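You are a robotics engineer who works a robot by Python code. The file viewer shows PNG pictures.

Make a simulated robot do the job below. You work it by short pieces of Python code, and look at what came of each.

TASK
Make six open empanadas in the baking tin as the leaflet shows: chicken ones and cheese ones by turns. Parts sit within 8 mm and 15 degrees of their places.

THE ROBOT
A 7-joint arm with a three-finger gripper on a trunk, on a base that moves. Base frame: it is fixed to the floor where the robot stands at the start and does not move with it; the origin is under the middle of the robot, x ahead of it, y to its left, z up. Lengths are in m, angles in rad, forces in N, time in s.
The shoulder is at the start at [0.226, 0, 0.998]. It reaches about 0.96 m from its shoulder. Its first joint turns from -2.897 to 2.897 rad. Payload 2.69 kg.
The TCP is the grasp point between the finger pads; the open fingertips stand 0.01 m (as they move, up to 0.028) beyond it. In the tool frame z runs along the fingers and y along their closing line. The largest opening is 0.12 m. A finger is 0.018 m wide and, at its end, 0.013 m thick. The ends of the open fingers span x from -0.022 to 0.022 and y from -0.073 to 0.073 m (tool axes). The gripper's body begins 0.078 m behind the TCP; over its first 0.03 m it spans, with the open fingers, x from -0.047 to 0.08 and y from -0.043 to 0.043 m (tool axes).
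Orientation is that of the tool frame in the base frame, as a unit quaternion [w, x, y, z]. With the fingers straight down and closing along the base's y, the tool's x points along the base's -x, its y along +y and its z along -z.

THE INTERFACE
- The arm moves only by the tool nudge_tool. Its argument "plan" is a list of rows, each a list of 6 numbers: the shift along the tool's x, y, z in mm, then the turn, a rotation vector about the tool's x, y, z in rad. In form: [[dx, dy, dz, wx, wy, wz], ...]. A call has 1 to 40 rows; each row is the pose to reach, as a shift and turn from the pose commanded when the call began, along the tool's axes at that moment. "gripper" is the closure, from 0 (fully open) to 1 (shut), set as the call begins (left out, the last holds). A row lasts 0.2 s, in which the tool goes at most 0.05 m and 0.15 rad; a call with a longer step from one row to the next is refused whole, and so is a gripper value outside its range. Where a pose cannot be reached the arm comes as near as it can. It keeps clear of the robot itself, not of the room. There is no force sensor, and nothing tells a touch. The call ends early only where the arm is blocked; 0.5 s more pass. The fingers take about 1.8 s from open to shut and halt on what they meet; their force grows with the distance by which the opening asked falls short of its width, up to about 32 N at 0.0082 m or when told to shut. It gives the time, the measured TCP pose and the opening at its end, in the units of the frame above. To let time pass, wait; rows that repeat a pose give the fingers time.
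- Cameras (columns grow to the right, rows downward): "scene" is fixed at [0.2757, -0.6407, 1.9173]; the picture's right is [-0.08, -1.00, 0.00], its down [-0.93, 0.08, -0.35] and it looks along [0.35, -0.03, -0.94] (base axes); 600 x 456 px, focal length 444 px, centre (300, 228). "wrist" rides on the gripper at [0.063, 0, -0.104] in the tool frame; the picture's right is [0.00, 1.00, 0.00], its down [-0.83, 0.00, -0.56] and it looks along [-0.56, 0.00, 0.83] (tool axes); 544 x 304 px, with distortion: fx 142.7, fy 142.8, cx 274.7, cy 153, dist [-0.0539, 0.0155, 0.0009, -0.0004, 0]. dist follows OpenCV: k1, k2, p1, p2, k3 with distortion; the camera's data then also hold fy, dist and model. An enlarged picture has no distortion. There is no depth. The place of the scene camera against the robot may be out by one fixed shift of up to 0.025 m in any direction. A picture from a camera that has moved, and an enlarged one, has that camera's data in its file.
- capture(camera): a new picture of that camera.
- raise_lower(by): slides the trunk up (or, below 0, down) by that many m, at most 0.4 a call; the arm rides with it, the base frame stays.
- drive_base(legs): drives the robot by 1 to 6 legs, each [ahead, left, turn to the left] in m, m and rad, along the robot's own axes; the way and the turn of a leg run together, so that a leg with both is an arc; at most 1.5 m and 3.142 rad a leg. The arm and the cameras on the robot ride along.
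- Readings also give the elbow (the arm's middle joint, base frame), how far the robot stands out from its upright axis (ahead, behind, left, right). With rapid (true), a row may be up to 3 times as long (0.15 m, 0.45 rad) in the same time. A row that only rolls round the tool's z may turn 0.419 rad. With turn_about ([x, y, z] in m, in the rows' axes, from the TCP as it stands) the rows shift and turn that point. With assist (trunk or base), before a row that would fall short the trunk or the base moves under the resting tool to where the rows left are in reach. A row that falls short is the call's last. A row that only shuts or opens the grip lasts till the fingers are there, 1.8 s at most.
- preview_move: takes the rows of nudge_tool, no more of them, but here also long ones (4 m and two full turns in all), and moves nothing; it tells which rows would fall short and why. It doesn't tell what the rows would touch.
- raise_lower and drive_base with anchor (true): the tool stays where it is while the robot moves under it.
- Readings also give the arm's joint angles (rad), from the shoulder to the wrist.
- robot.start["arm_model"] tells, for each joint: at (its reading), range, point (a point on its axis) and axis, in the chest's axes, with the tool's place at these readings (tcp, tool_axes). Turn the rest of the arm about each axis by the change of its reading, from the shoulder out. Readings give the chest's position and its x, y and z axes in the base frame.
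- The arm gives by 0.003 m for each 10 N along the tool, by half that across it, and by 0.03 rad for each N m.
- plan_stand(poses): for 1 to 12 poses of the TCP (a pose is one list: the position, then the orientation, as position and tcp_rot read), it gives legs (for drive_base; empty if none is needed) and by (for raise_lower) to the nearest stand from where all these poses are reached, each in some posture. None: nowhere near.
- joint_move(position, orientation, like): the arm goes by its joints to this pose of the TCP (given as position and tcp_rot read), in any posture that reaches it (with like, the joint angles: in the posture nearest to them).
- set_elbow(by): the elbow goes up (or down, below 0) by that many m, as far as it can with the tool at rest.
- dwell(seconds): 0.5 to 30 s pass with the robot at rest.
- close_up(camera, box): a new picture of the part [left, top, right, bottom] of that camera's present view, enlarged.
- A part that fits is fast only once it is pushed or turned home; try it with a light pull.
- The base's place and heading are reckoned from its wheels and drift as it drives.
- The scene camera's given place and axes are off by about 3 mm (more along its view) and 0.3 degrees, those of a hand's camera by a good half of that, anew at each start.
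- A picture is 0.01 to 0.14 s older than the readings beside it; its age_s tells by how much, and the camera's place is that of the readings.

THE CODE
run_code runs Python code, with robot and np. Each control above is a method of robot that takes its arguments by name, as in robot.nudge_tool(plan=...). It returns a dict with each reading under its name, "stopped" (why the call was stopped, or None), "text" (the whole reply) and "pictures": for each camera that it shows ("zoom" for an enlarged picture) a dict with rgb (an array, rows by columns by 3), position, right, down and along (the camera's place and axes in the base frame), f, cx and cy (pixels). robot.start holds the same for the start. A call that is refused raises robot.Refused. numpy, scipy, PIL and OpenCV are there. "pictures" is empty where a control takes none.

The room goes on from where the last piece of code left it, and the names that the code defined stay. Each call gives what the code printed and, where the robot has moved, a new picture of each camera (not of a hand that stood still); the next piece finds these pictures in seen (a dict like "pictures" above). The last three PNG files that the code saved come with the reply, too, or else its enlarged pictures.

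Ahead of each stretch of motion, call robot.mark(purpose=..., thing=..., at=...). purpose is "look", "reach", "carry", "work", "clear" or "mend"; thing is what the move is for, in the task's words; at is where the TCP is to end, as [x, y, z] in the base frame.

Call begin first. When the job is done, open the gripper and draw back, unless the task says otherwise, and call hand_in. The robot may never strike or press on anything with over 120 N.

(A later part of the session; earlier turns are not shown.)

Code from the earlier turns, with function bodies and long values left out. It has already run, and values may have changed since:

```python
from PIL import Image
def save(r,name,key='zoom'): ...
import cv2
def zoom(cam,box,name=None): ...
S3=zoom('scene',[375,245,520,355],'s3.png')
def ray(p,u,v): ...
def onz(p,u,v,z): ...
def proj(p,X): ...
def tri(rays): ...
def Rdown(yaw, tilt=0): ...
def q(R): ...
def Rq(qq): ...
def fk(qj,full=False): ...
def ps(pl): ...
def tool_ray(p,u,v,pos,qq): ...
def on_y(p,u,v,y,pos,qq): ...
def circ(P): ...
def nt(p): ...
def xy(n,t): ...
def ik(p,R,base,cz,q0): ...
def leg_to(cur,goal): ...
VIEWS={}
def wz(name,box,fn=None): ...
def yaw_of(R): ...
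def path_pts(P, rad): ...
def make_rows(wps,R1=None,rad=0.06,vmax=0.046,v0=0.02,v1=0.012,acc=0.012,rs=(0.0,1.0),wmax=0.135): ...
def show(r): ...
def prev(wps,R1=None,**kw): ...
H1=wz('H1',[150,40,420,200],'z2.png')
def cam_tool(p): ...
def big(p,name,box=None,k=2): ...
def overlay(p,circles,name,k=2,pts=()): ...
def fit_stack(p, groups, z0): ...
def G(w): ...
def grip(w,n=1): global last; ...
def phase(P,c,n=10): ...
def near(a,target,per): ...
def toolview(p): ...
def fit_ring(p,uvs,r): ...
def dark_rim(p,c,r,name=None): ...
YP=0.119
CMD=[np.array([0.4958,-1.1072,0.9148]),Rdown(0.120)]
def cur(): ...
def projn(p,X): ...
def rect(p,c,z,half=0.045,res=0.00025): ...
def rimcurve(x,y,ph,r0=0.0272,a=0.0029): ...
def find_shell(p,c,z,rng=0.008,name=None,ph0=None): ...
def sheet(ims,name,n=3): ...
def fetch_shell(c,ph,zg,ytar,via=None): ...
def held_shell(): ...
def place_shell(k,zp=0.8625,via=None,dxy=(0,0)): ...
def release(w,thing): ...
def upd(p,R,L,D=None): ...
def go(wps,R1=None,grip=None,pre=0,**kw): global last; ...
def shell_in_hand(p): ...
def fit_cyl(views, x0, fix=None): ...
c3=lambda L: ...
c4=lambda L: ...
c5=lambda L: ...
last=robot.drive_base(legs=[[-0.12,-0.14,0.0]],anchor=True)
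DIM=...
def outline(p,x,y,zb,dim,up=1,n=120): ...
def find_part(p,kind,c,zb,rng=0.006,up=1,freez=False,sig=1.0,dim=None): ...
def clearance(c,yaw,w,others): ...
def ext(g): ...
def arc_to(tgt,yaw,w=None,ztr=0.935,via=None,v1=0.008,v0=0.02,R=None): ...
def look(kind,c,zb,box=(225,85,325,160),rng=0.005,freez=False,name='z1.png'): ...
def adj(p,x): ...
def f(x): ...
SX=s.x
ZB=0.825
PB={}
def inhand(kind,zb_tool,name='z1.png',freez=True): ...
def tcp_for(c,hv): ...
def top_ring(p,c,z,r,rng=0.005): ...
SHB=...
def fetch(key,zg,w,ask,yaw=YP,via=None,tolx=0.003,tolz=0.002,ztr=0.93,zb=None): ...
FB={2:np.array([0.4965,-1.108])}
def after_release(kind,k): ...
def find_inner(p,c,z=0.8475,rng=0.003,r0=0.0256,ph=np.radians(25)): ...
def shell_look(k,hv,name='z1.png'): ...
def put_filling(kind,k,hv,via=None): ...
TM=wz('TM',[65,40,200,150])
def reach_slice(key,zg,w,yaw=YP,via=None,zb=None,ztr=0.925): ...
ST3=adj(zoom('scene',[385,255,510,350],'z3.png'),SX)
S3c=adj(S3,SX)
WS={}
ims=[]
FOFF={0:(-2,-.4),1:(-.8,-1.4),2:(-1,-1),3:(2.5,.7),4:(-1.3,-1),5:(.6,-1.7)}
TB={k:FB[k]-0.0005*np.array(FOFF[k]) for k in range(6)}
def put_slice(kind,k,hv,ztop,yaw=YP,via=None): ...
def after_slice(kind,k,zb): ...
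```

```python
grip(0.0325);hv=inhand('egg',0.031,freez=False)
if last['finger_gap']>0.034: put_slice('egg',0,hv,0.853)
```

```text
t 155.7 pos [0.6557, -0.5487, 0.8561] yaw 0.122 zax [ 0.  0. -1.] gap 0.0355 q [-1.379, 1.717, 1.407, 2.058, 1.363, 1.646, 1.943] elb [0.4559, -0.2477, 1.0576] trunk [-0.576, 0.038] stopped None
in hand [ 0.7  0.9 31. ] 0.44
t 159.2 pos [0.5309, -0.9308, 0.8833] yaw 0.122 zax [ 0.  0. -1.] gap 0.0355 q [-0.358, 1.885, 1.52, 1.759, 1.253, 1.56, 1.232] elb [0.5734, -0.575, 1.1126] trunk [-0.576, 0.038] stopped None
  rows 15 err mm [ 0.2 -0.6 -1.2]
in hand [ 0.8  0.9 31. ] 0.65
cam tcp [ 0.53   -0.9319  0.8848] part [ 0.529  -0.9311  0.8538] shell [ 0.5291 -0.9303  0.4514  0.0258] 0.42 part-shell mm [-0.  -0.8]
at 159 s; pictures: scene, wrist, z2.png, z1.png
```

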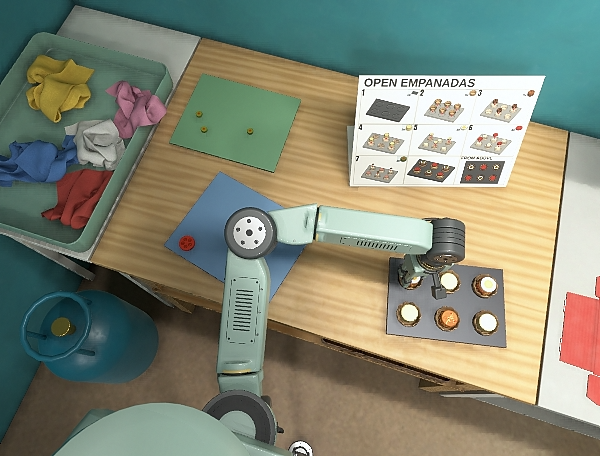

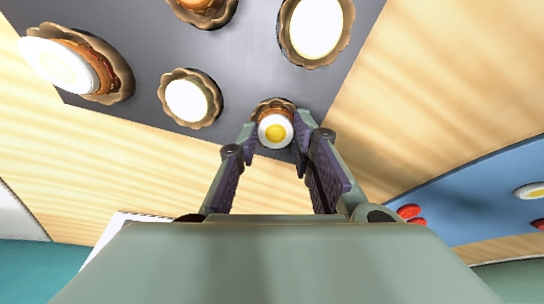

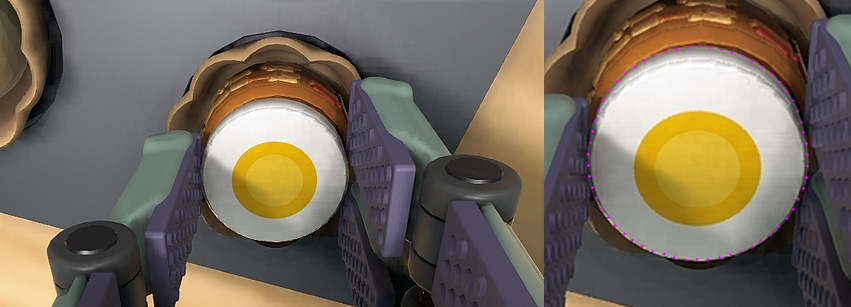

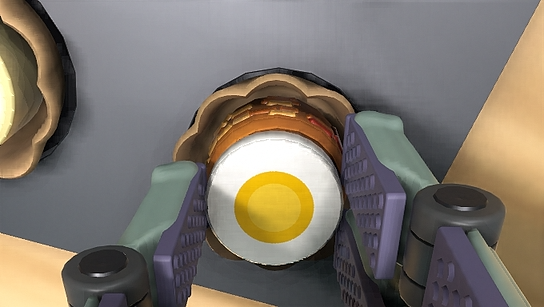

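```python
release(0.054,'egg');after_slice('egg',0,0.852)
d,zm,a=reach_slice('egg3',0.8542,None)
if abs(d[0]-0.0005)<0.003 and abs(d[1]-0.001)<0.004 and 0.8525<zm<0.8562:
    grip(0.0325);hv=inhand('egg',zm+0.0003-ZB,freez=False)
    if last['finger_gap']>0.034: put_slice('egg',4,hv,0.853)
```

```text
t 159.9 pos [0.5311, -0.9307, 0.8834] yaw 0.122 zax [ 0.  0. -1.] gap 0.0534 q [-0.358, 1.885, 1.52, 1.759, 1.253, 1.56, 1.232] elb [0.5734, -0.575, 1.1126] trunk [-0.576, 0.038] stopped None
[ 0.5302 -0.9318  0.885 ] shell [ 0.5293 -0.9308  0.4336  0.0259] 0.63 part [ 0.5289 -0.9311  0.852 ] 0.74 off [-0.4 -0.3]
t 163.3 pos [0.5922, -0.5012, 0.8548] yaw 0.122 zax [ 0.  0. -1.] gap 0.0534 q [-1.606, 1.719, 1.363, 2.258, 1.325, 1.634, 1.965] elb [0.3863, -0.2051, 1.0606] trunk [-0.576, 0.038] stopped None
  rows 15 err mm [-0.   1.2  0.6]
egg at [ 0.591  -0.5016  0.825 ] score 0.49 cam tcp [ 0.592  -0.5023  0.856 ] in tool mm [ 1.   0.8 31. ]
z by readings 0.8551, by size 0.8568
t 164.1 pos [0.5912, -0.5016, 0.856] yaw 0.118 zax [ 0.  0. -1.] gap 0.0353 q [-1.606, 1.721, 1.361, 2.258, 1.321, 1.635, 1.97] elb [0.3863, -0.2051, 1.0606] trunk [-0.576, 0.038] stopped None
in hand [ 1.7  1.  30.4] 0.41
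t 168.1 pos [0.4281, -1.0026, 0.8841] yaw 0.118 zax [ 0.  0. -1.] gap 0.0353 q [-0.082, 1.88, 1.531, 1.714, 1.258, 1.566, 1.009] elb [0.5532, -0.6642, 1.1093] trunk [-0.576, 0.038] stopped None
  rows 18 err mm [ 1.5 -0.5  0.2]
in hand [ 1.7  1.1 30.4] 0.62
cam tcp [ 0.4261 -1.0038  0.8842] part [ 0.4243 -1.003   0.8537] shell [ 0.4248 -1.0006  0.4168  0.026 ] 0.39 part-shell mm [-0.5 -2.3]
at 168 s; pictures: scene, wrist, z3.png, z2.png, z1.png
```

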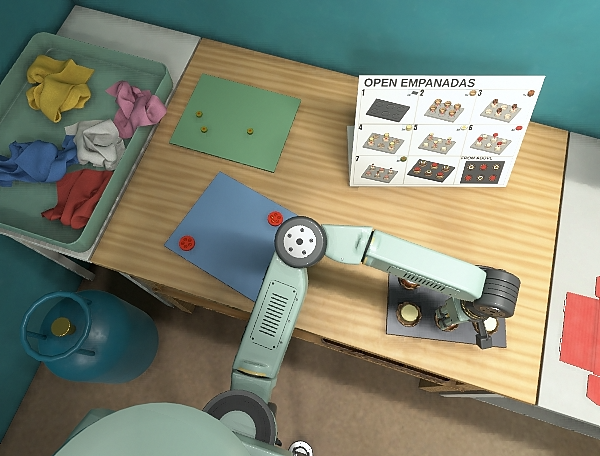

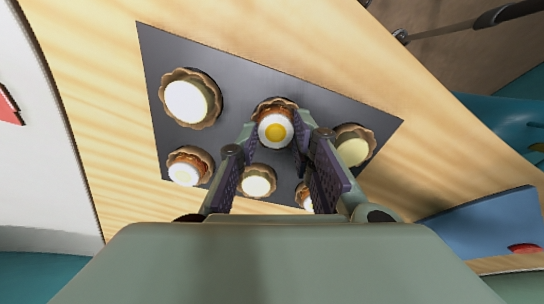

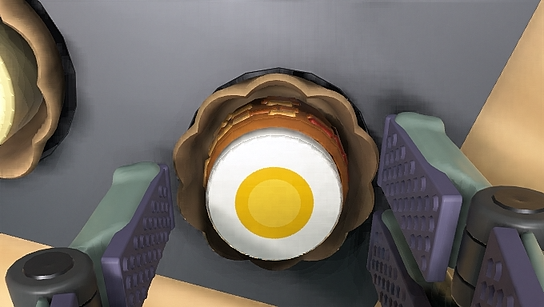

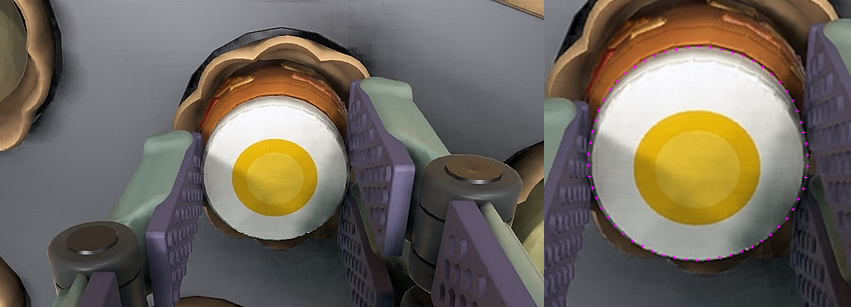

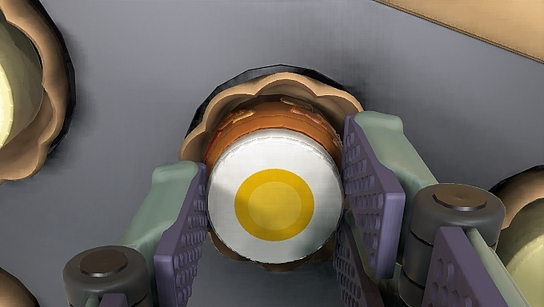

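```python
release(0.058,'egg');after_slice('egg',4,0.852)
TY={}
for k,p,L in [('tomato3',TM,[(u/2,v/2) for u,v in [(311,172),(371,152),(450,223),(438,282),(357,253)]]),('tomato2',TM,[(u/2,v/2) for u,v in [(707,431),(773,447),(798,503),(752,522),(697,479)]]),('tomato1',VIEWS['X1'],[(304,88),(324,145),(275,205),(226,191),(240,118)])]:
    P=np.array([onz(p,*uv,0.833) for uv in L]);ph=phase(P,P.mean(0),5);dl=near(np.radians(-101.2)-ph,-0.25,2*np.pi/5);TY[k]=YP-dl
    print(k,P.mean(0),np.degrees(ph).round(1),'grasp yaw',round(TY[k],3))
print(clearance(PB['tomato2'],TY['tomato2'],0.058,[(PB['tomato3'],0.02)]),clearance(PB['tomato3'],TY['tomato3'],0.058,[(PB['tomato2'],0.02)]))
```

```text
t 168.9 pos [0.428, -1.0025, 0.8843] yaw 0.118 zax [ 0.  0. -1.] gap 0.0579 q [-0.082, 1.88, 1.531, 1.716, 1.258, 1.566, 1.009] elb [0.5532, -0.6642, 1.1093] trunk [-0.576, 0.038] stopped None
[ 0.4261 -1.0037  0.8844] shell [ 0.4242 -1.0006  0.4203  0.026 ] 0.64 part [ 0.4249 -1.0028  0.852 ] 0.71 off [ 0.7 -2.1]
tomato3 [ 0.6748 -0.6552  0.833 ] 20.7 grasp yaw 0.989
tomato2 [ 0.7149 -0.6093  0.833 ] -8.6 grasp yaw 0.479
tomato1 [ 0.6646 -0.3819  0.833 ] 21.4 grasp yaw -0.254
0.02750507873281836 0.03284755908389826
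at 169 s; pictures: scene, wrist, z3.png
```

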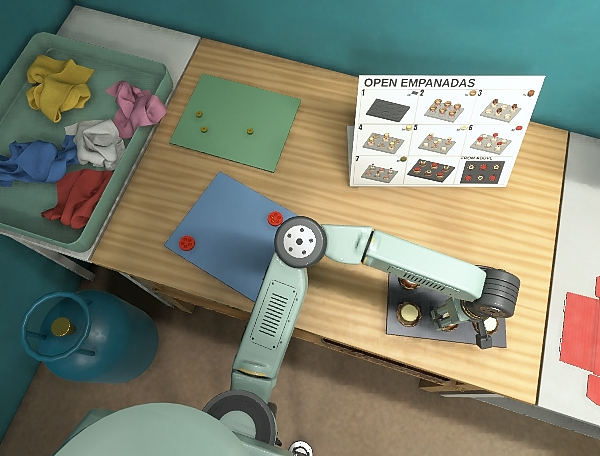

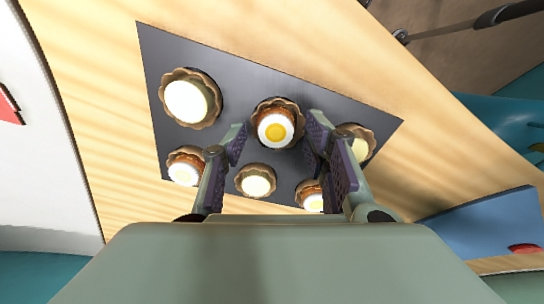

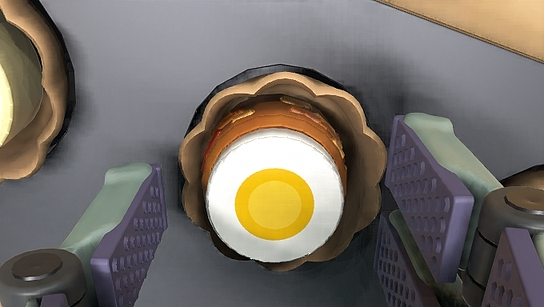

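```python
TY['tomato1']+=2*np.pi/5
def do_tomato(key,k):
    d,zm,a=reach_slice(key,0.854,None,yaw=TY[key])
    if abs(d[0]-0.0005)<0.003 and abs(d[1]-0.001)<0.004 and 0.852<zm<0.8562:
        grip(0.036);hv=inhand('tomato',zm+0.0003-ZB,freez=False)
        if last['finger_gap']>0.0375: put_slice('tomato',k,hv,0.8527)
    else: print('NOT GRIPPED',d,zm)
do_tomato('tomato2',1)
```

```text
t 172.5 pos [0.7152, -0.6106, 0.8558] yaw 0.472 zax [ 0.  0. -1.] gap 0.0579 q [-1.133, 1.705, 1.442, 1.82, 1.408, 1.663, 1.587] elb [0.5168, -0.3113, 1.0503] trunk [-0.576, 0.038] stopped None
  rows 16 err mm [-0.2 -1.4  1.8]
tomato at [ 0.7146 -0.6089  0.825 ] score 0.83 cam tcp [ 0.716  -0.6123  0.8552] in tool mm [-0.3  3.6 30.2]
z by readings 0.8553, by size 0.8556
t 173.5 pos [0.7169, -0.6103, 0.8563] yaw 0.472 zax [ 0.  0. -1.] gap 0.0393 q [-1.134, 1.707, 1.438, 1.82, 1.407, 1.665, 1.587] elb [0.5168, -0.3113, 1.0503] trunk [-0.576, 0.038] stopped None
in hand [ 0.3  1.  30.6] 0.76
t 177.2 pos [0.5139, -1.0176, 0.8832] yaw 0.114 zax [ 0.002 -0.004 -1.   ] gap 0.0393 q [-0.101, 1.824, 1.534, 1.504, 1.321, 1.62, 1.234] elb [0.5608, -0.6593, 1.0911] trunk [-0.576, 0.038] stopped None
  rows 16 err mm [-0.1  0.6 -0.6]
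in hand [ 0.6  1.  30.6] 0.75
cam tcp [ 0.513  -1.0183  0.8825] part [ 0.5124 -1.0176  0.8519] shell [ 0.513  -1.0192  0.4431  0.0259] 0.39 part-shell mm [-0.6  1.7]
at 177 s; pictures: scene, wrist, z2.png, z1.png
```

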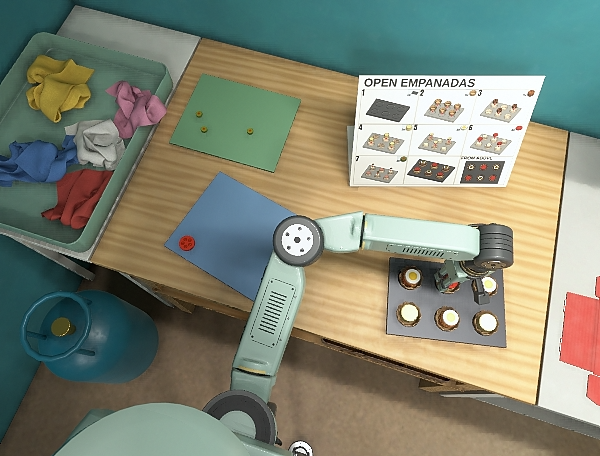

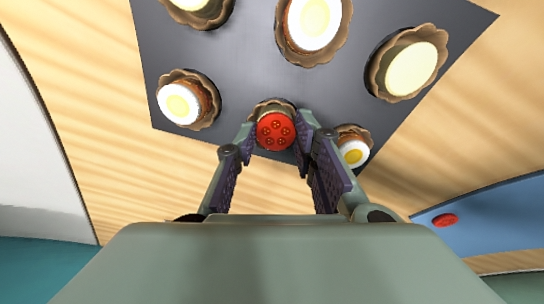

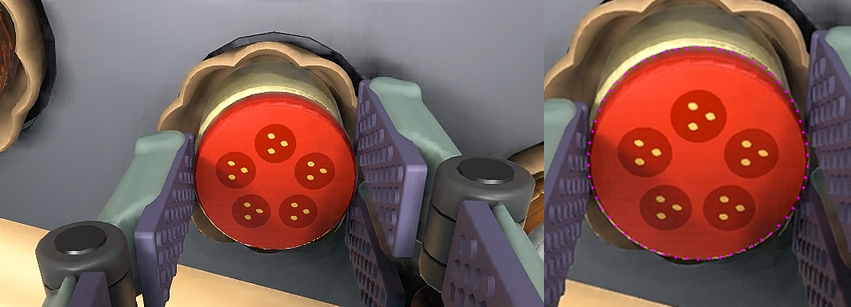

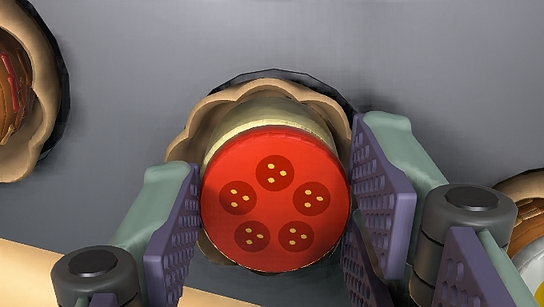

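```python
release(0.058,'tomato');after_slice('tomato',1,0.852)
do_tomato('tomato3',5)
```

```text
t 177.9 pos [0.5136, -1.0177, 0.8833] yaw 0.114 zax [ 0.002 -0.004 -1.   ] gap 0.0577 q [-0.101, 1.824, 1.534, 1.504, 1.321, 1.62, 1.234] elb [0.5608, -0.6593, 1.0911] trunk [-0.576, 0.038] stopped None
[ 0.5127 -1.0183  0.8827] shell [ 0.5122 -1.0185  0.4624  0.0268] 0.41 part [ 0.5122 -1.0176  0.852 ] 0.79 off [-0.1  0.9]
t 181.0 pos [0.6762, -0.6549, 0.8554] yaw 0.987 zax [-0.001 -0.003 -1.   ] gap 0.0577 q [-1.089, 1.778, 1.475, 1.929, 1.34, 1.585, 0.925] elb [0.5254, -0.3274, 1.076] trunk [-0.576, 0.038] stopped None
  rows 14 err mm [ 0.1 -0.8  1.4]
tomato at [ 0.6754 -0.6548  0.825 ] score 0.79 cam tcp [ 0.6756 -0.6569  0.856 ] in tool mm [-1.7  1.2 31. ]
z by readings 0.8555, by size 0.8559
t 182.0 pos [0.6756, -0.654, 0.8556] yaw 0.990 zax [ 0.001 -0.002 -1.   ] gap 0.0395 q [-1.089, 1.78, 1.473, 1.93, 1.339, 1.587, 0.923] elb [0.5235, -0.3268, 1.0774] trunk [-0.576, 0.038] stopped None
in hand [-0.9  0.8 30.8] 0.74
t 185.7 pos [0.4059, -1.0887, 0.8834] yaw 0.120 zax [ 0.004 -0.008 -1.   ] gap 0.0395 q [0.176, 1.848, 1.583, 1.4, 1.302, 1.602, 1.065] elb [0.5129, -0.7401, 1.0942] trunk [-0.576, 0.038] stopped None
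  rows 17 err mm [-2.5  0.7 -0.6]
in hand [-0.8  0.7 30.8] 0.63
cam tcp [ 0.4068 -1.0901  0.8831] part [ 0.4076 -1.0895  0.8524] shell [ 0.408  -1.0889  0.462   0.0266] 0.31 part-shell mm [-0.4 -0.6]
at 186 s; pictures: scene, wrist, z3.png, z2.png, z1.png
```

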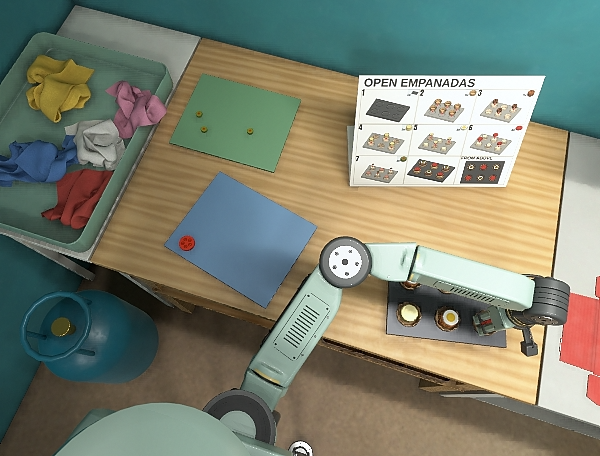

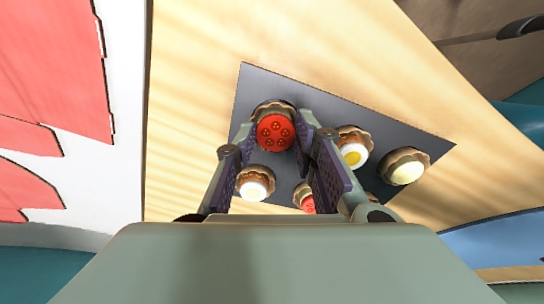

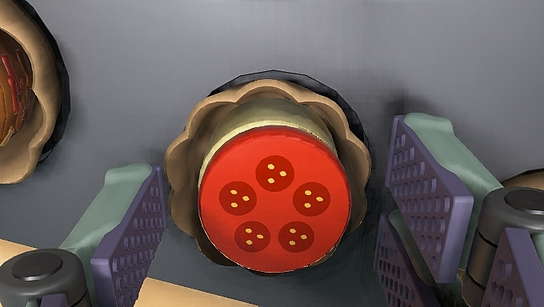

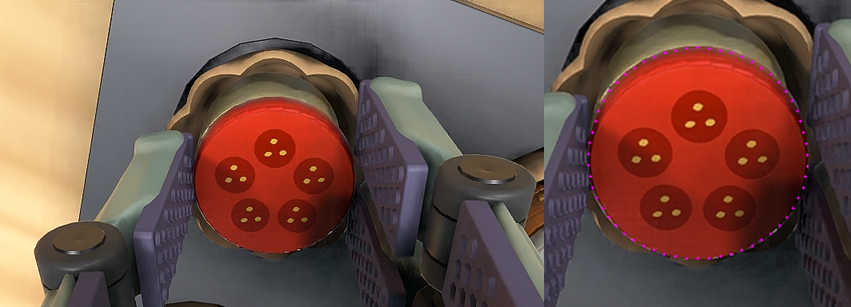

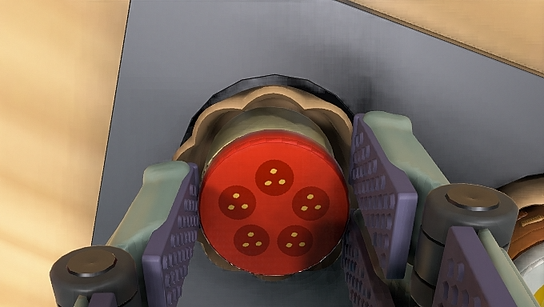

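```python
release(0.058,'tomato');after_slice('tomato',5,0.852)
PB['tomato1']=np.array([0.6645,-0.3805])
do_tomato('tomato1',3)
```

```text
t 186.5 pos [0.4061, -1.0886, 0.8836] yaw 0.120 zax [-0.004 -0.006 -1.   ] gap 0.058 q [0.175, 1.845, 1.58, 1.396, 1.297, 1.602, 1.07] elb [0.5124, -0.7403, 1.0938] trunk [-0.576, 0.038] stopped None
[ 0.4076 -1.0894  0.883 ] shell [ 0.4085 -1.0886  0.444   0.0264] 0.55 part [ 0.4077 -1.0887  0.852 ] 0.77 off [-0.8 -0.1]
t 191.3 pos [0.6664, -0.3811, 0.855] yaw 1.003 zax [ 0.  0. -1.] gap 0.058 q [-1.693, 1.726, 1.436, 1.936, 1.377, 1.641, 1.501] elb [0.3592, -0.1946, 1.0562] trunk [-0.576, 0.038] stopped None
  rows 22 err mm [ 0.3 -0.5  1. ]
tomato at [ 0.6637 -0.3815  0.825 ] score 0.78 cam tcp [ 0.665  -0.3822  0.8562] in tool mm [ 0.1  1.5 31.2]
z by readings 0.8553, by size 0.8553
t 192.4 pos [0.6645, -0.3813, 0.8566] yaw 1.003 zax [ 0.002  0.001 -1.   ] gap 0.0391 q [-1.695, 1.728, 1.435, 1.936, 1.375, 1.642, 1.501] elb [0.3568, -0.1966, 1.0592] trunk [-0.576, 0.038] stopped None
in hand [ 1.   0.7 30.6] 0.73
t 196.6 pos [0.4456, -0.9114, 0.8817] yaw 0.118 zax [-0.     0.002 -1.   ] gap 0.0391 q [-0.347, 1.841, 1.431, 1.988, 1.267, 1.585, 0.981] elb [0.5773, -0.5756, 1.1024] trunk [-0.576, 0.038] stopped None
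  rows 19 err mm [ 1.3 -0.3 -2.1]
in hand [ 1.1  0.7 30.6] 0.73
cam tcp [ 0.4458 -0.912   0.8831] part [ 0.4446 -0.9114  0.8525] shell [ 0.4433 -0.9102  0.4136  0.0263] 0.37 part-shell mm [ 1.3 -1.2]
at 197 s; pictures: scene, wrist, z3.png, z2.png, z1.png
```

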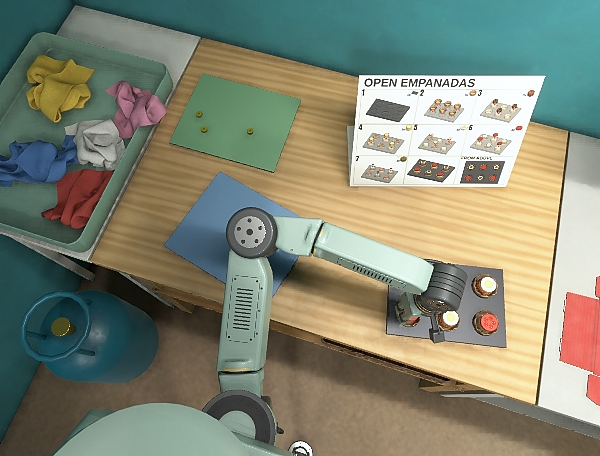

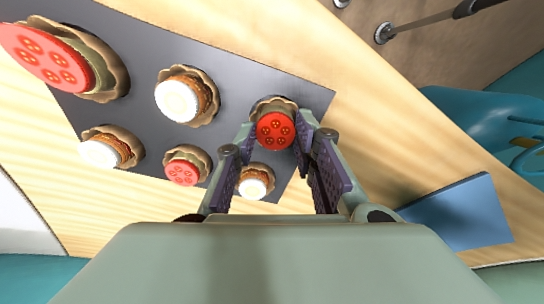

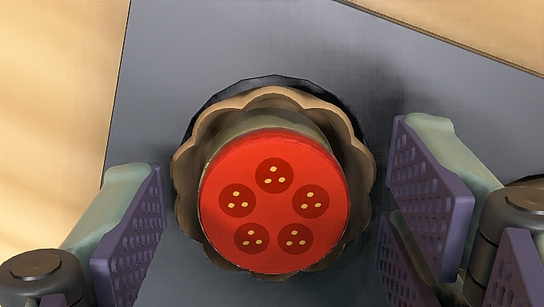

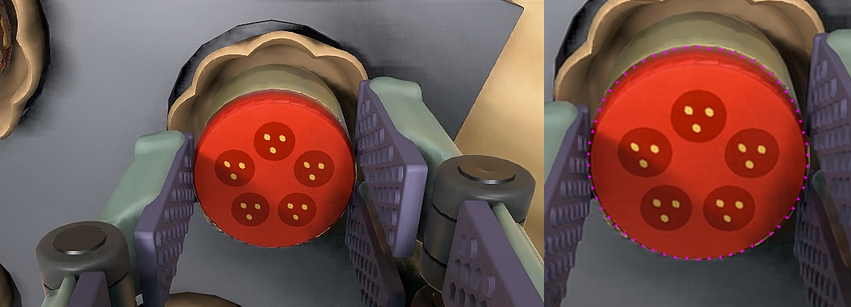

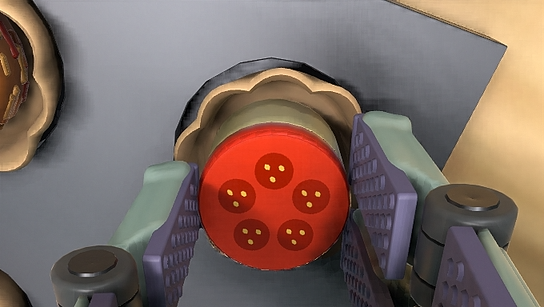

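```python
SO=adj(zoom('scene',[190,100,262,152],'z2.png'),SX);ims=[]
for h in (0.010,0.011,0.012,0.013):
    o=[]
    for key,c in (('olive1',(1.051,-0.413)),('olive2',(0.999,-0.427)),('olive3',(0.983,-0.554))):
        v,s,im=find_part(SO,'olive',c,ZB,rng=0.005,dim=(0.009,h,0.001),sig=1.5);o.append((v[:2],round(float(s),2)))
        if h==0.012: ims.append(im);PB[key]=v[:2]
    print(h,o)
sheet(ims,'z1.png')
release(0.058,'tomato');after_slice('tomato',3,0.852)
p0,_=cur();go([np.r_[p0[:2],0.955]],Rdown(YP))
U2=wz('U2',[120,30,340,200])
robot.mark(purpose='reach',thing='olive',at=[float(PB['olive3'][0]),float(PB['olive3'][1]),0.856])
last=robot.drive_base(legs=[[0.11,0.13,0.0]],anchor=True);print(last['text'])
U3=wz('U3',[120,30,340,200],'z3.png')
```

```text
0.01 [(array([ 1.0509, -0.411 ]), 0.38), (array([ 0.9988, -0.425 ]), 0.39), (array([ 0.9826, -0.5534]), 0.38)]
0.011 [(array([ 1.0501, -0.4113]), 0.36), (array([ 0.9981, -0.4252]), 0.37), (array([ 0.9818, -0.5535]), 0.36)]
0.012 [(array([ 1.0493, -0.4115]), 0.34), (array([ 0.9974, -0.4254]), 0.35), (array([ 0.9812, -0.5535]), 0.35)]
0.013 [(array([ 1.0486, -0.4117]), 0.32), (array([ 0.9967, -0.4256]), 0.33), (array([ 0.9805, -0.5536]), 0.33)]
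t 197.3 pos [0.4448, -0.9102, 0.8814] yaw 0.118 zax [-0.     0.002 -1.   ] gap 0.0574 q [-0.347, 1.841, 1.433, 1.99, 1.269, 1.583, 0.981] elb [0.5773, -0.5756, 1.1024] trunk [-0.576, 0.038] stopped None
[ 0.4443 -0.9131  0.8819] shell [ 0.4418 -0.9112  0.4308  0.0263] 0.55 part [ 0.4433 -0.9125  0.852 ] 0.78 off [ 1.5 -1.3]
t 198.5 pos [0.4447, -0.9108, 0.9552] yaw 0.118 zax [ 0.  0. -1.] gap 0.0574 q [-0.347, 1.925, 1.307, 1.906, 1.147, 1.688, 1.012] elb [0.5664, -0.5731, 1.135] trunk [-0.576, 0.038] stopped None
  rows 4 err mm [-0.6  0.5  0.2]
clock: 202.5
position: [0.4493, -0.9069, 0.9545]
tcp_rot: [0.001, -0.06, 0.998, -0.003]
finger_gap: 0.0574
joint angles: [0.068, 2.0, 1.401, 1.808, 1.117, 1.618, 0.717]
elbow: [0.6626, -0.6196, 1.1557]
trunk travel left (down, up): [-0.578, 0.035]
robot x, y, heading: [0.1793, -0.3628, -0.378]
stands out: [0.622, 0.306, 0.306, 0.457]
chest position: [0.2946, -0.4109, 1.0001]
chest axes: [[0.9293, -0.3693, -0.0005], [0.3693, 0.9293, 0.0001], [0.0004, -0.0003, 1.0]]
at 202 s; pictures: scene, wrist, z2.png, z1.png, z3.png
```

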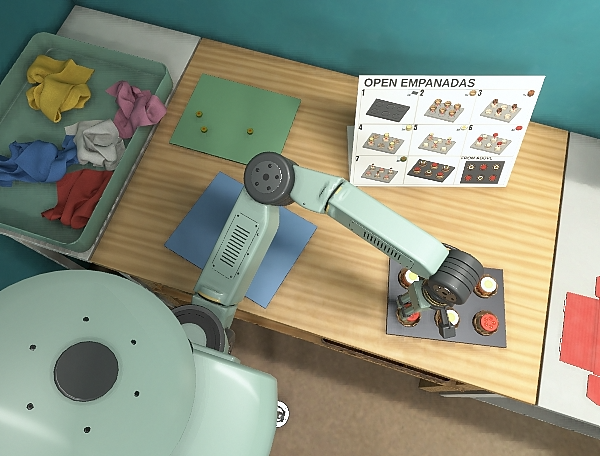

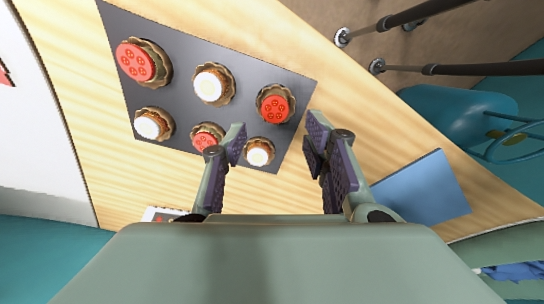

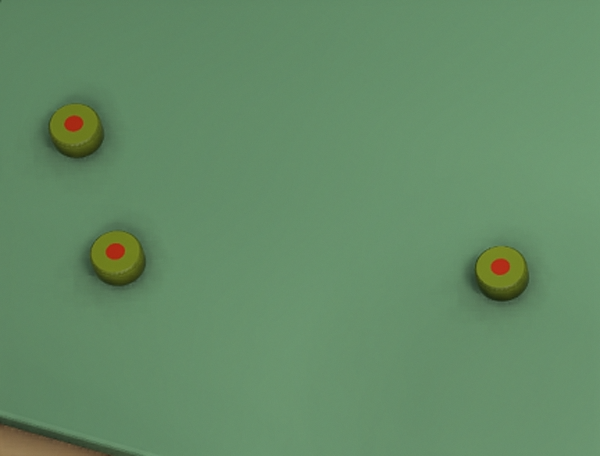

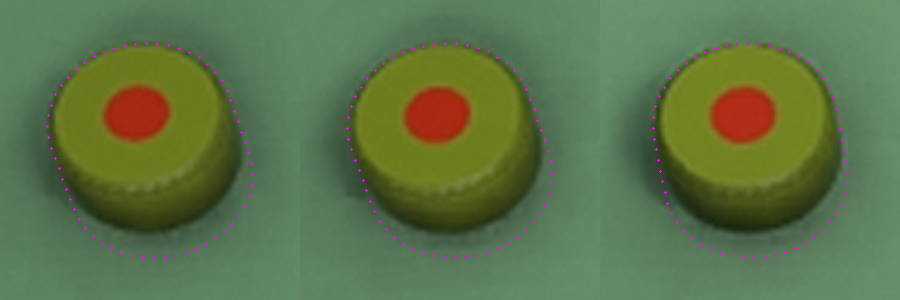

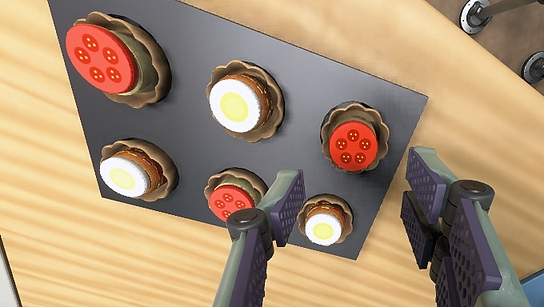

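```python
res=[]
for r in (0.008,0.0085,0.009):
  for h in (0.008,0.009,0.010):
    o=[find_part(SO,'olive',PB[k]+[0.002,0],ZB,rng=0.002,dim=(r,h,0.0008),sig=1.5) for k in ('olive1','olive2','olive3')]
    print(r,h,[(a[0][:2],round(float(a[1]),2)) for a in o])
for k,(u,v) in (('olive1',(73.5,123.5)),('olive2',(115,251)),('olive3',(500,267))): print(k,onz(SO,u,v,0.8345))
print(tri([ray(H1,390,61),ray(SO,500,267)]),tri([ray(H1,323,276),ray(SO,73.5,123.5)]))
EC={}
for k in (0,2,4):
    a=find_part(U2,'egg',TB[k],0.852,rng=0.004);b=find_part(U3,'egg',TB[k]+[0.003,0.003],0.852,rng=0.007);EC[k]=b[0][:2];print(k,TB[k],a[0],round(a[1],2),b[0],round(b[1],2))
```

```text
0.008 0.008 [(array([ 1.0531, -0.4104]), 0.48), (array([ 1.0009, -0.4244]), 0.49), (array([ 0.9848, -0.5532]), 0.49)]
0.008 0.009 [(array([ 1.0521, -0.4107]), 0.48), (array([ 1.    , -0.4246]), 0.5), (array([ 0.9837, -0.5533]), 0.48)]
0.008 0.01 [(array([ 1.0515, -0.4108]), 0.5), (array([ 0.9995, -0.4248]), 0.51), (array([ 0.9833, -0.5533]), 0.51)]
0.0085 0.008 [(array([ 1.0523, -0.4105]), 0.51), (array([ 1.0002, -0.4245]), 0.53), (array([ 0.984 , -0.5532]), 0.52)]
0.0085 0.009 [(array([ 1.0519, -0.4107]), 0.52), (array([ 0.9998, -0.4247]), 0.53), (array([ 0.9836, -0.5533]), 0.53)]
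0.0085 0.01 [(array([ 1.0514, -0.4109]), 0.47), (array([ 0.9993, -0.4248]), 0.49), (array([ 0.9832, -0.5533]), 0.49)]
0.009 0.008 [(array([ 1.0522, -0.4106]), 0.47), (array([ 1.0001, -0.4246]), 0.48), (array([ 0.984 , -0.5532]), 0.48)]
0.009 0.009 [(array([ 1.0517, -0.4108]), 0.41), (array([ 0.9996, -0.4247]), 0.42), (array([ 0.9835, -0.5533]), 0.42)]
0.009 0.01 [(array([ 1.0506, -0.4111]), 0.37), (array([ 0.9986, -0.425 ]), 0.38), (array([ 0.9824, -0.5534]), 0.37)]
olive1 [ 1.0512 -0.4109  0.8345]
olive2 [ 0.9993 -0.4248  0.8345]
olive3 [ 0.9829 -0.5532  0.8345]
(array([ 0.9835, -0.5531,  0.8337]), [np.float64(8.368473662677154e-06), np.float64(8.368473662739566e-06)]) (array([ 1.0519, -0.4105,  0.8342]), [np.float64(0.00045175225636997547), np.float64(0.000451752256369835)])
0 [ 0.5294 -0.9302] [ 0.5302 -0.9313  0.852 ] 0.71 [ 0.5319 -0.9304  0.852 ] 0.7
2 [ 0.497  -1.1075] [ 0.4961 -1.109   0.852 ] 0.72 [ 0.4983 -1.1078  0.852 ] 0.71
4 [ 0.4243 -1.0021] [ 0.425  -1.0031  0.852 ] 0.7 [ 0.4271 -1.0023  0.852 ] 0.7
at 202 s; pictures: none, as the robot has not moved
```

```python
DIM['olive']=(0.0085,0.009,0.0008)
for k,c in (('olive1',(1.0516,-0.4108)),('olive2',(0.9996,-0.4247)),('olive3',(0.9833,-0.5532))): PB[k]=np.array(c)+[0.001,0.0]
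CMD[0]=np.array([0.4488,-0.9075,0.9548])
YO=0.8;c=PB['olive3']
robot.mark(purpose='reach',thing='olive',at=[float(c[0]),float(c[1]),0.855])
arc_to(np.r_[c+[0.001,-0.0005],0.872],YO,w=0.036,via=xy(0.92,-0.36),ztr=0.935)
v,a,p=look('olive',c,ZB,box=(240,95,310,150),name='z1.png');print(find_part(p,'olive',v,ZB,rng=0.0007,freez=True,sig=1.5)[:2])
CL=wz('CL',[300,130,460,220],'z2.png');SCL=adj(zoom('scene',[120,75,220,150],'z3.png'),SX)
```

```text
t 206.8 pos [0.9831, -0.5539, 0.8698] yaw 0.797 zax [-0.    -0.004 -1.   ] gap 0.0355 q [-0.86, 1.709, 1.463, 1.3, 1.463, 1.705, 1.51] elb [0.718, -0.3116, 1.0514] trunk [-0.578, 0.035] stopped None
  rows 19 err mm [-2.2 -0.2 -2.2]
olive at [ 0.9853 -0.5511  0.825 ] score 0.4 cam tcp [ 0.9833 -0.5555  0.8707] in tool mm [-4.6  1.8 45.7]
(array([ 0.9848, -0.5516,  0.8264]), np.float64(0.4071832217705541))
at 207 s; pictures: scene, wrist, z1.png, z2.png, z3.png
```

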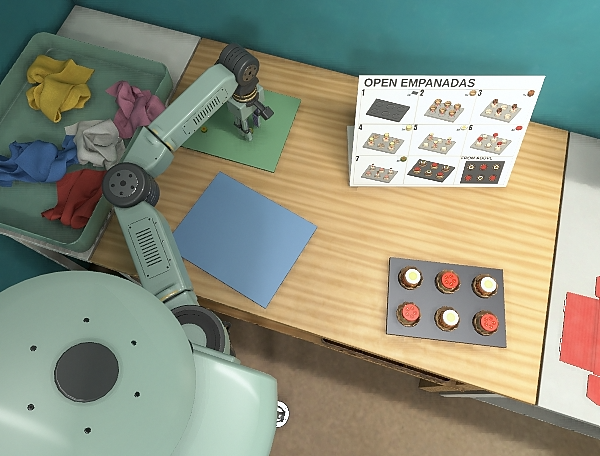

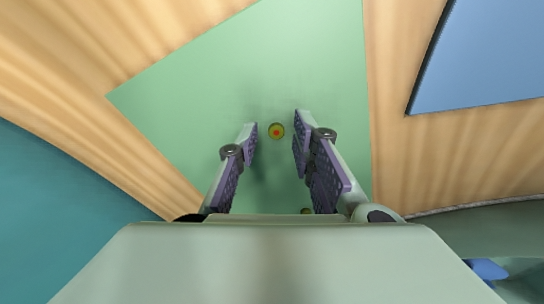

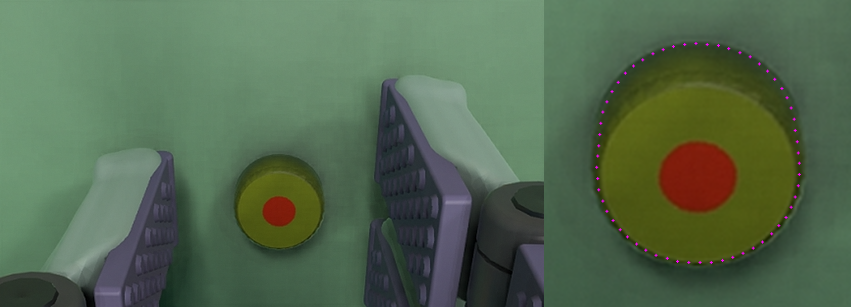

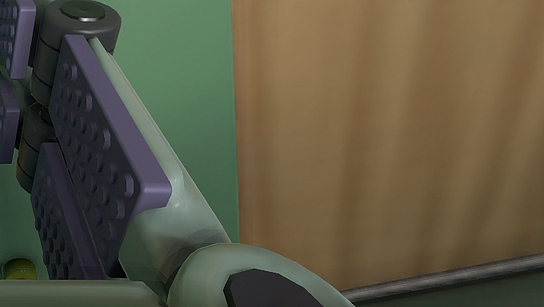

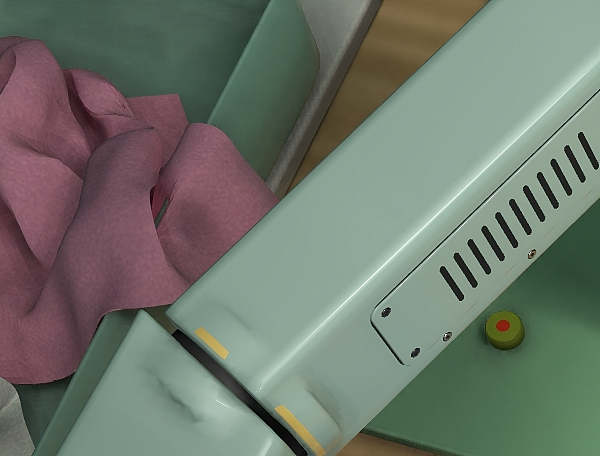

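```python
p0,R=cur();t=p0+R@np.array([-0.0058,0.0008,0]);t[2]=0.855+(p0[2]-0.8702)
go([t],Rdown(YO),v1=0.005,acc=0.008)
v,a,p=look('olive',c+[0.001,0.002],ZB,box=(240,95,310,150),name='z2.png')
d=CMD[1].T@(v-a);zm=0.5*(a[2]-0.0005+last['position'][2]);print(zm)
def inhand_o(zb,name):
    p=wz('held',[240,100,310,155]);t=toolview(p)
    v,s,im=find_part(t,'olive',(0.001,0.001),zb,rng=0.005,up=-1,sig=1.8);print('in hand',(v*1000).round(1),round(s,2))
    o=p['rgb'].copy();h=o.shape[0];Image.fromarray(np.hstack([o,cv2.resize(im,(h,h))])).save(name);return v
if abs(d[0]-0.0015)<0.003 and 0.853<zm<0.857:
    grip(0.012);hv=inhand_o(zm+0.0003-ZB,'z1.png')
```

```text
t 207.5 pos [0.9862, -0.549, 0.8564] yaw 0.799 zax [ 0.003 -0.007 -1.   ] gap 0.0355 q [-0.867, 1.689, 1.477, 1.302, 1.477, 1.686, 1.52] elb [0.7176, -0.3122, 1.046] trunk [-0.578, 0.035] stopped None
  rows 2 err mm [-0.9  0.1  1.3]
olive at [ 0.9861 -0.5508  0.825 ] score 0.4 cam tcp [ 0.9868 -0.5512  0.8575] in tool mm [ 0.1  1.  32.5]
0.8566835295701847
t 208.2 pos [0.9869, -0.5475, 0.8553] yaw 0.799 zax [ 0.002 -0.004 -1.   ] gap 0.0174 q [-0.867, 1.689, 1.48, 1.299, 1.478, 1.688, 1.522] elb [0.7176, -0.3122, 1.046] trunk [-0.578, 0.035] stopped None
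in hand [ 1.3  1.2 32. ] 0.36
at 208 s; pictures: scene, wrist, z2.png, z1.png
```

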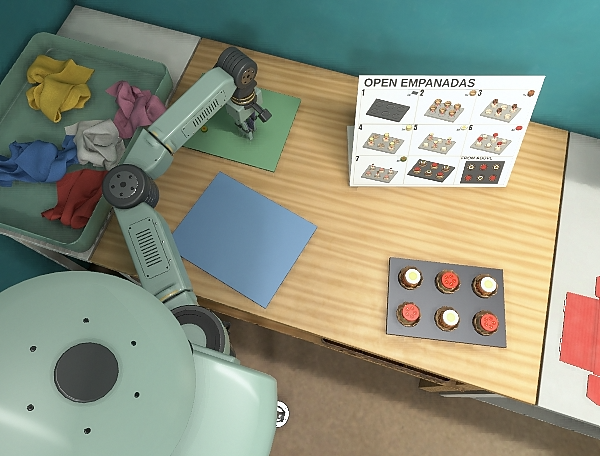

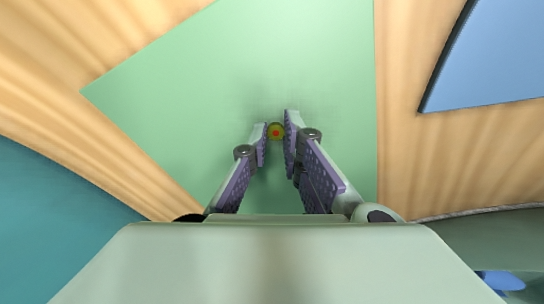

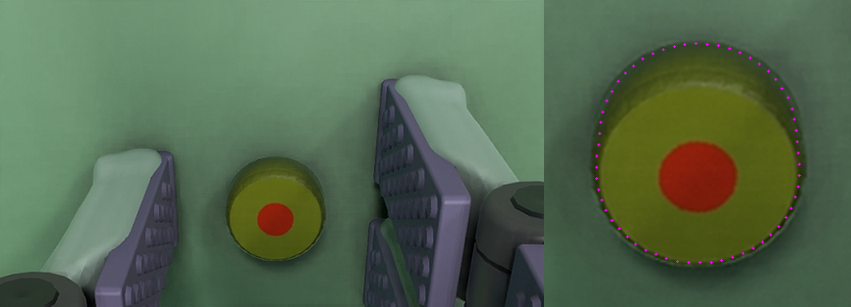

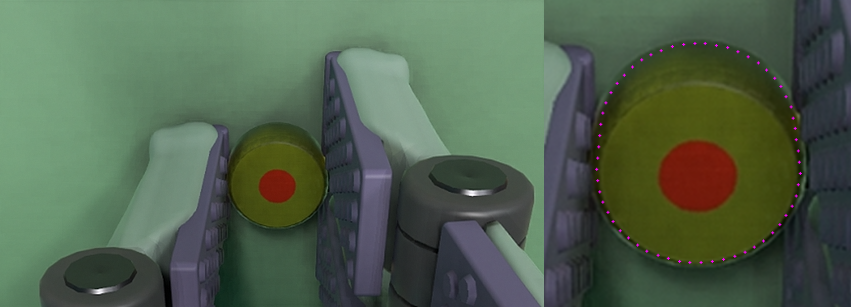

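```python
DIM['olive']=(0.009,0.009,0.001)
def put_olive(k,hv,via):
    R=Rdown(YP);t=EC[k]+[-0.0003,0.0008]-(R@np.r_[hv[:2],0])[:2]+[0.0005,0.0008];z=0.8602+hv[2]+0.0005
    robot.mark(purpose='carry',thing='olive',at=[float(t[0]),float(t[1]),float(z)])
    arc_to(np.r_[t,z],YP,ztr=0.94,v0=0.012,v1=0.005,via=via)
    h=inhand_o(hv[2],'z2.png');p=wz('sl',[235,85,315,155],'z1.png');a,R=cam_tool(p)
    v,s,_=find_part(p,'egg',EC[k],0.852,rng=0.005,sig=1.5);obj=a+R@h
    print('cam tcp',a,'olive',obj,'egg',v,round(s,2),'olive-egg mm',((obj[:2]-v[:2])*1000).round(1))
put_olive(2,np.array([0.0014,0.0012,0.0315]),xy(0.92,-0.38))
```

```text
t 213.3 pos [0.5022, -1.109, 0.8928] yaw 0.122 zax [ 0.002 -0.002 -1.   ] gap 0.0174 q [0.579, 1.803, 1.62, 0.869, 1.363, 1.681, 1.189] elb [0.5578, -0.7564, 1.0807] trunk [-0.578, 0.035] stopped None
  rows 23 err mm [ 2.1 -1.8  0.6]
in hand [ 1.4  1.2 31.5] 0.39
cam tcp [ 0.5022 -1.1097  0.8933] olive [ 0.5006 -1.1087  0.8618] egg [ 0.4998 -1.1061  0.852 ] 0.26 olive-egg mm [ 0.8 -2.6]
at 213 s; pictures: scene, wrist, z2.png, z1.png
```

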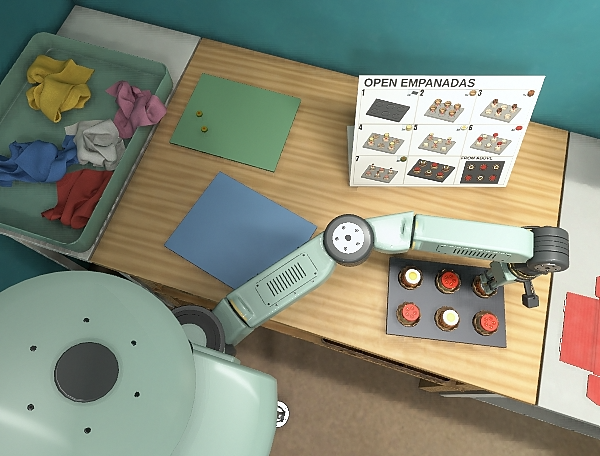

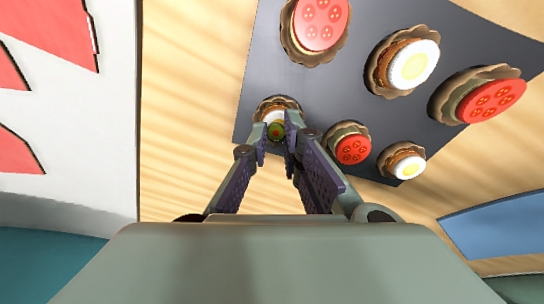

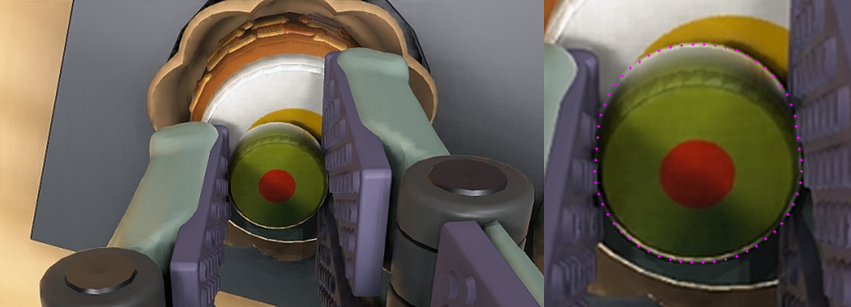

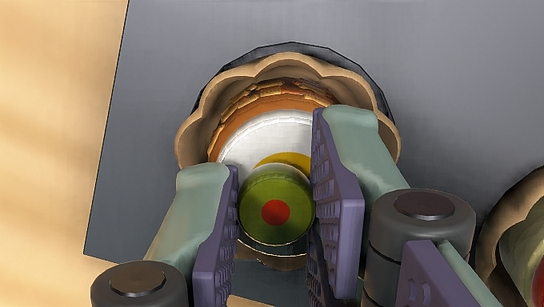

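```python
p0,_=cur();go([p0+[-0.0015,0.0028,-0.001]],Rdown(YP),v1=0.005)
release(0.038,'olive')
def after_olive(k):
    p=wz('rel',[235,85,315,155],'z3.png');a,R=cam_tool(p)
    ve,s,_=find_part(p,'egg',EC[k],0.852,rng=0.005,sig=1.5);vo,s2,_=find_part(p,'olive',ve,0.860,rng=0.005,sig=1.5)
    print('egg',ve,round(s,2),'olive',vo,round(s2,2),'off',((vo-ve)[:2]*1000).round(1));EC[k]=ve[:2]
after_olive(2)
def get_olive(key):
    c=PB[key]+[0.0012,0.0018];R=Rdown(YO);t=c-(R@[0.0015,0.001,0])[:2]+[0.0,0.0012]
    robot.mark(purpose='reach',thing='olive',at=[float(t[0]),float(t[1]),0.855])
    arc_to(np.r_[t,0.8555],YO,via=xy(0.92,-0.36),ztr=0.935,v1=0.005)
    v,a,p=look('olive',c,ZB,box=(240,95,310,150),name='z2.png')
    d=CMD[1].T@(v-a);zm=0.5*(a[2]-0.0005+last['position'][2]);print(zm)
    if abs(d[0]-0.0015)<0.003 and abs(d[1]-0.001)<0.005 and 0.8528<zm<0.8572:
        grip(0.0138);return inhand_o(zm+0.0003-ZB,'z1.png')
    print('NOT GRIPPED')
hv=get_olive('olive2')
```

```text
t 213.7 pos [0.5004, -1.1054, 0.8914] yaw 0.120 zax [ 0.002 -0.002 -1.   ] gap 0.0174 q [0.564, 1.805, 1.618, 0.899, 1.361, 1.677, 1.175] elb [0.5639, -0.7525, 1.0812] trunk [-0.578, 0.035] stopped None
  rows 1 err mm [ 0.2  0.4 -0.2]
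t 214.5 pos [0.4999, -1.1055, 0.8915] yaw 0.122 zax [ 0.002 -0.002 -1.   ] gap 0.0383 q [0.565, 1.805, 1.616, 0.899, 1.361, 1.677, 1.173] elb [0.5639, -0.7525, 1.0812] trunk [-0.578, 0.035] stopped None
egg [ 0.4992 -1.1057  0.852 ] 0.68 olive [ 0.4974 -1.105   0.86  ] 0.57 off [-1.8  0.7]
t 219.6 pos [1.0035, -0.4204, 0.8563] yaw 0.801 zax [ 0.001 -0.002 -1.   ] gap 0.0379 q [-1.054, 1.695, 1.497, 1.255, 1.473, 1.677, 1.752] elb [0.6846, -0.2513, 1.0491] trunk [-0.578, 0.035] stopped None
  rows 24 err mm [-0.1  0.9  0.8]
olive at [ 1.0022 -0.4232  0.825 ] score 0.3 cam tcp [ 1.004  -0.4217  0.8563] in tool mm [ 2.3  0.3 31.3]
0.8560703660086885
t 220.9 pos [1.0033, -0.4206, 0.8558] yaw 0.804 zax [-0.001  0.002 -1.   ] gap 0.0171 q [-1.052, 1.696, 1.499, 1.253, 1.473, 1.677, 1.754] elb [0.6901, -0.2503, 1.0482] trunk [-0.578, 0.035] stopped None
in hand [ 1.3  1.2 31.4] 0.3
at 221 s; pictures: scene, wrist, z3.png, z2.png, z1.png
```

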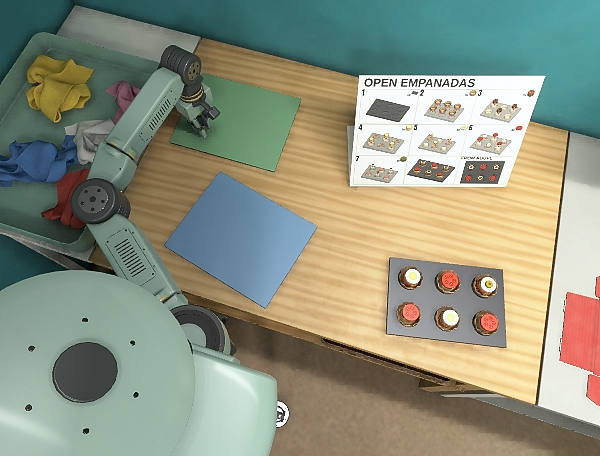

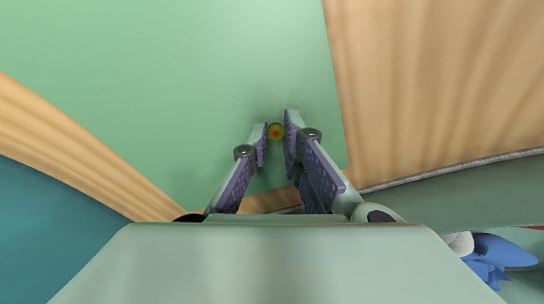

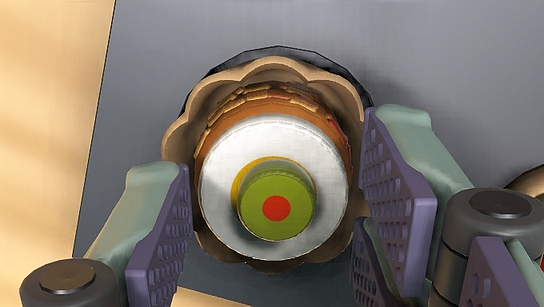

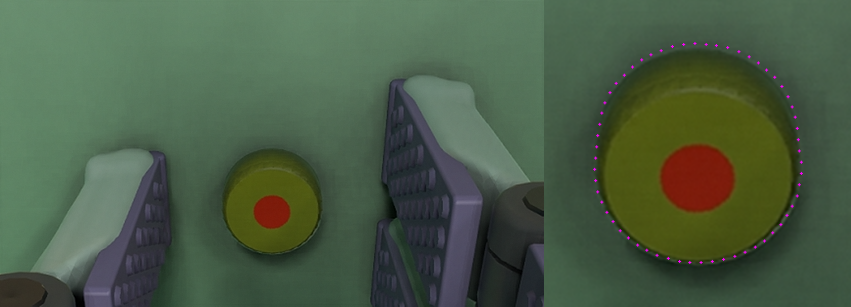

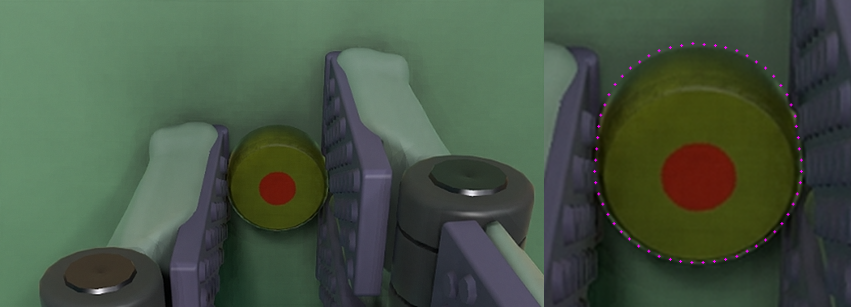

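```python
EC[4]=EC[4]+[0.0006,0.001];EC[0]=EC[0]+[0.0006,0.0005]
put_olive(4,hv,xy(0.92,-0.38))
```

```text
t 226.1 pos [0.4292, -1.0004, 0.8919] yaw 0.114 zax [ 0.002  0.    -1.   ] gap 0.0171 q [0.33, 1.885, 1.571, 1.527, 1.26, 1.585, 0.789] elb [0.6246, -0.6945, 1.113] trunk [-0.578, 0.035] stopped None
  rows 24 err mm [-0.2  0.3 -0.2]
in hand [ 1.1  1.3 31.4] 0.41
cam tcp [ 0.4286 -1.0021  0.8924] olive [ 0.4275 -1.001   0.861 ] egg [ 0.4283 -1.0013  0.852 ] 0.27 olive-egg mm [-0.8  0.3]
at 226 s; pictures: scene, wrist, z2.png, z1.png
```

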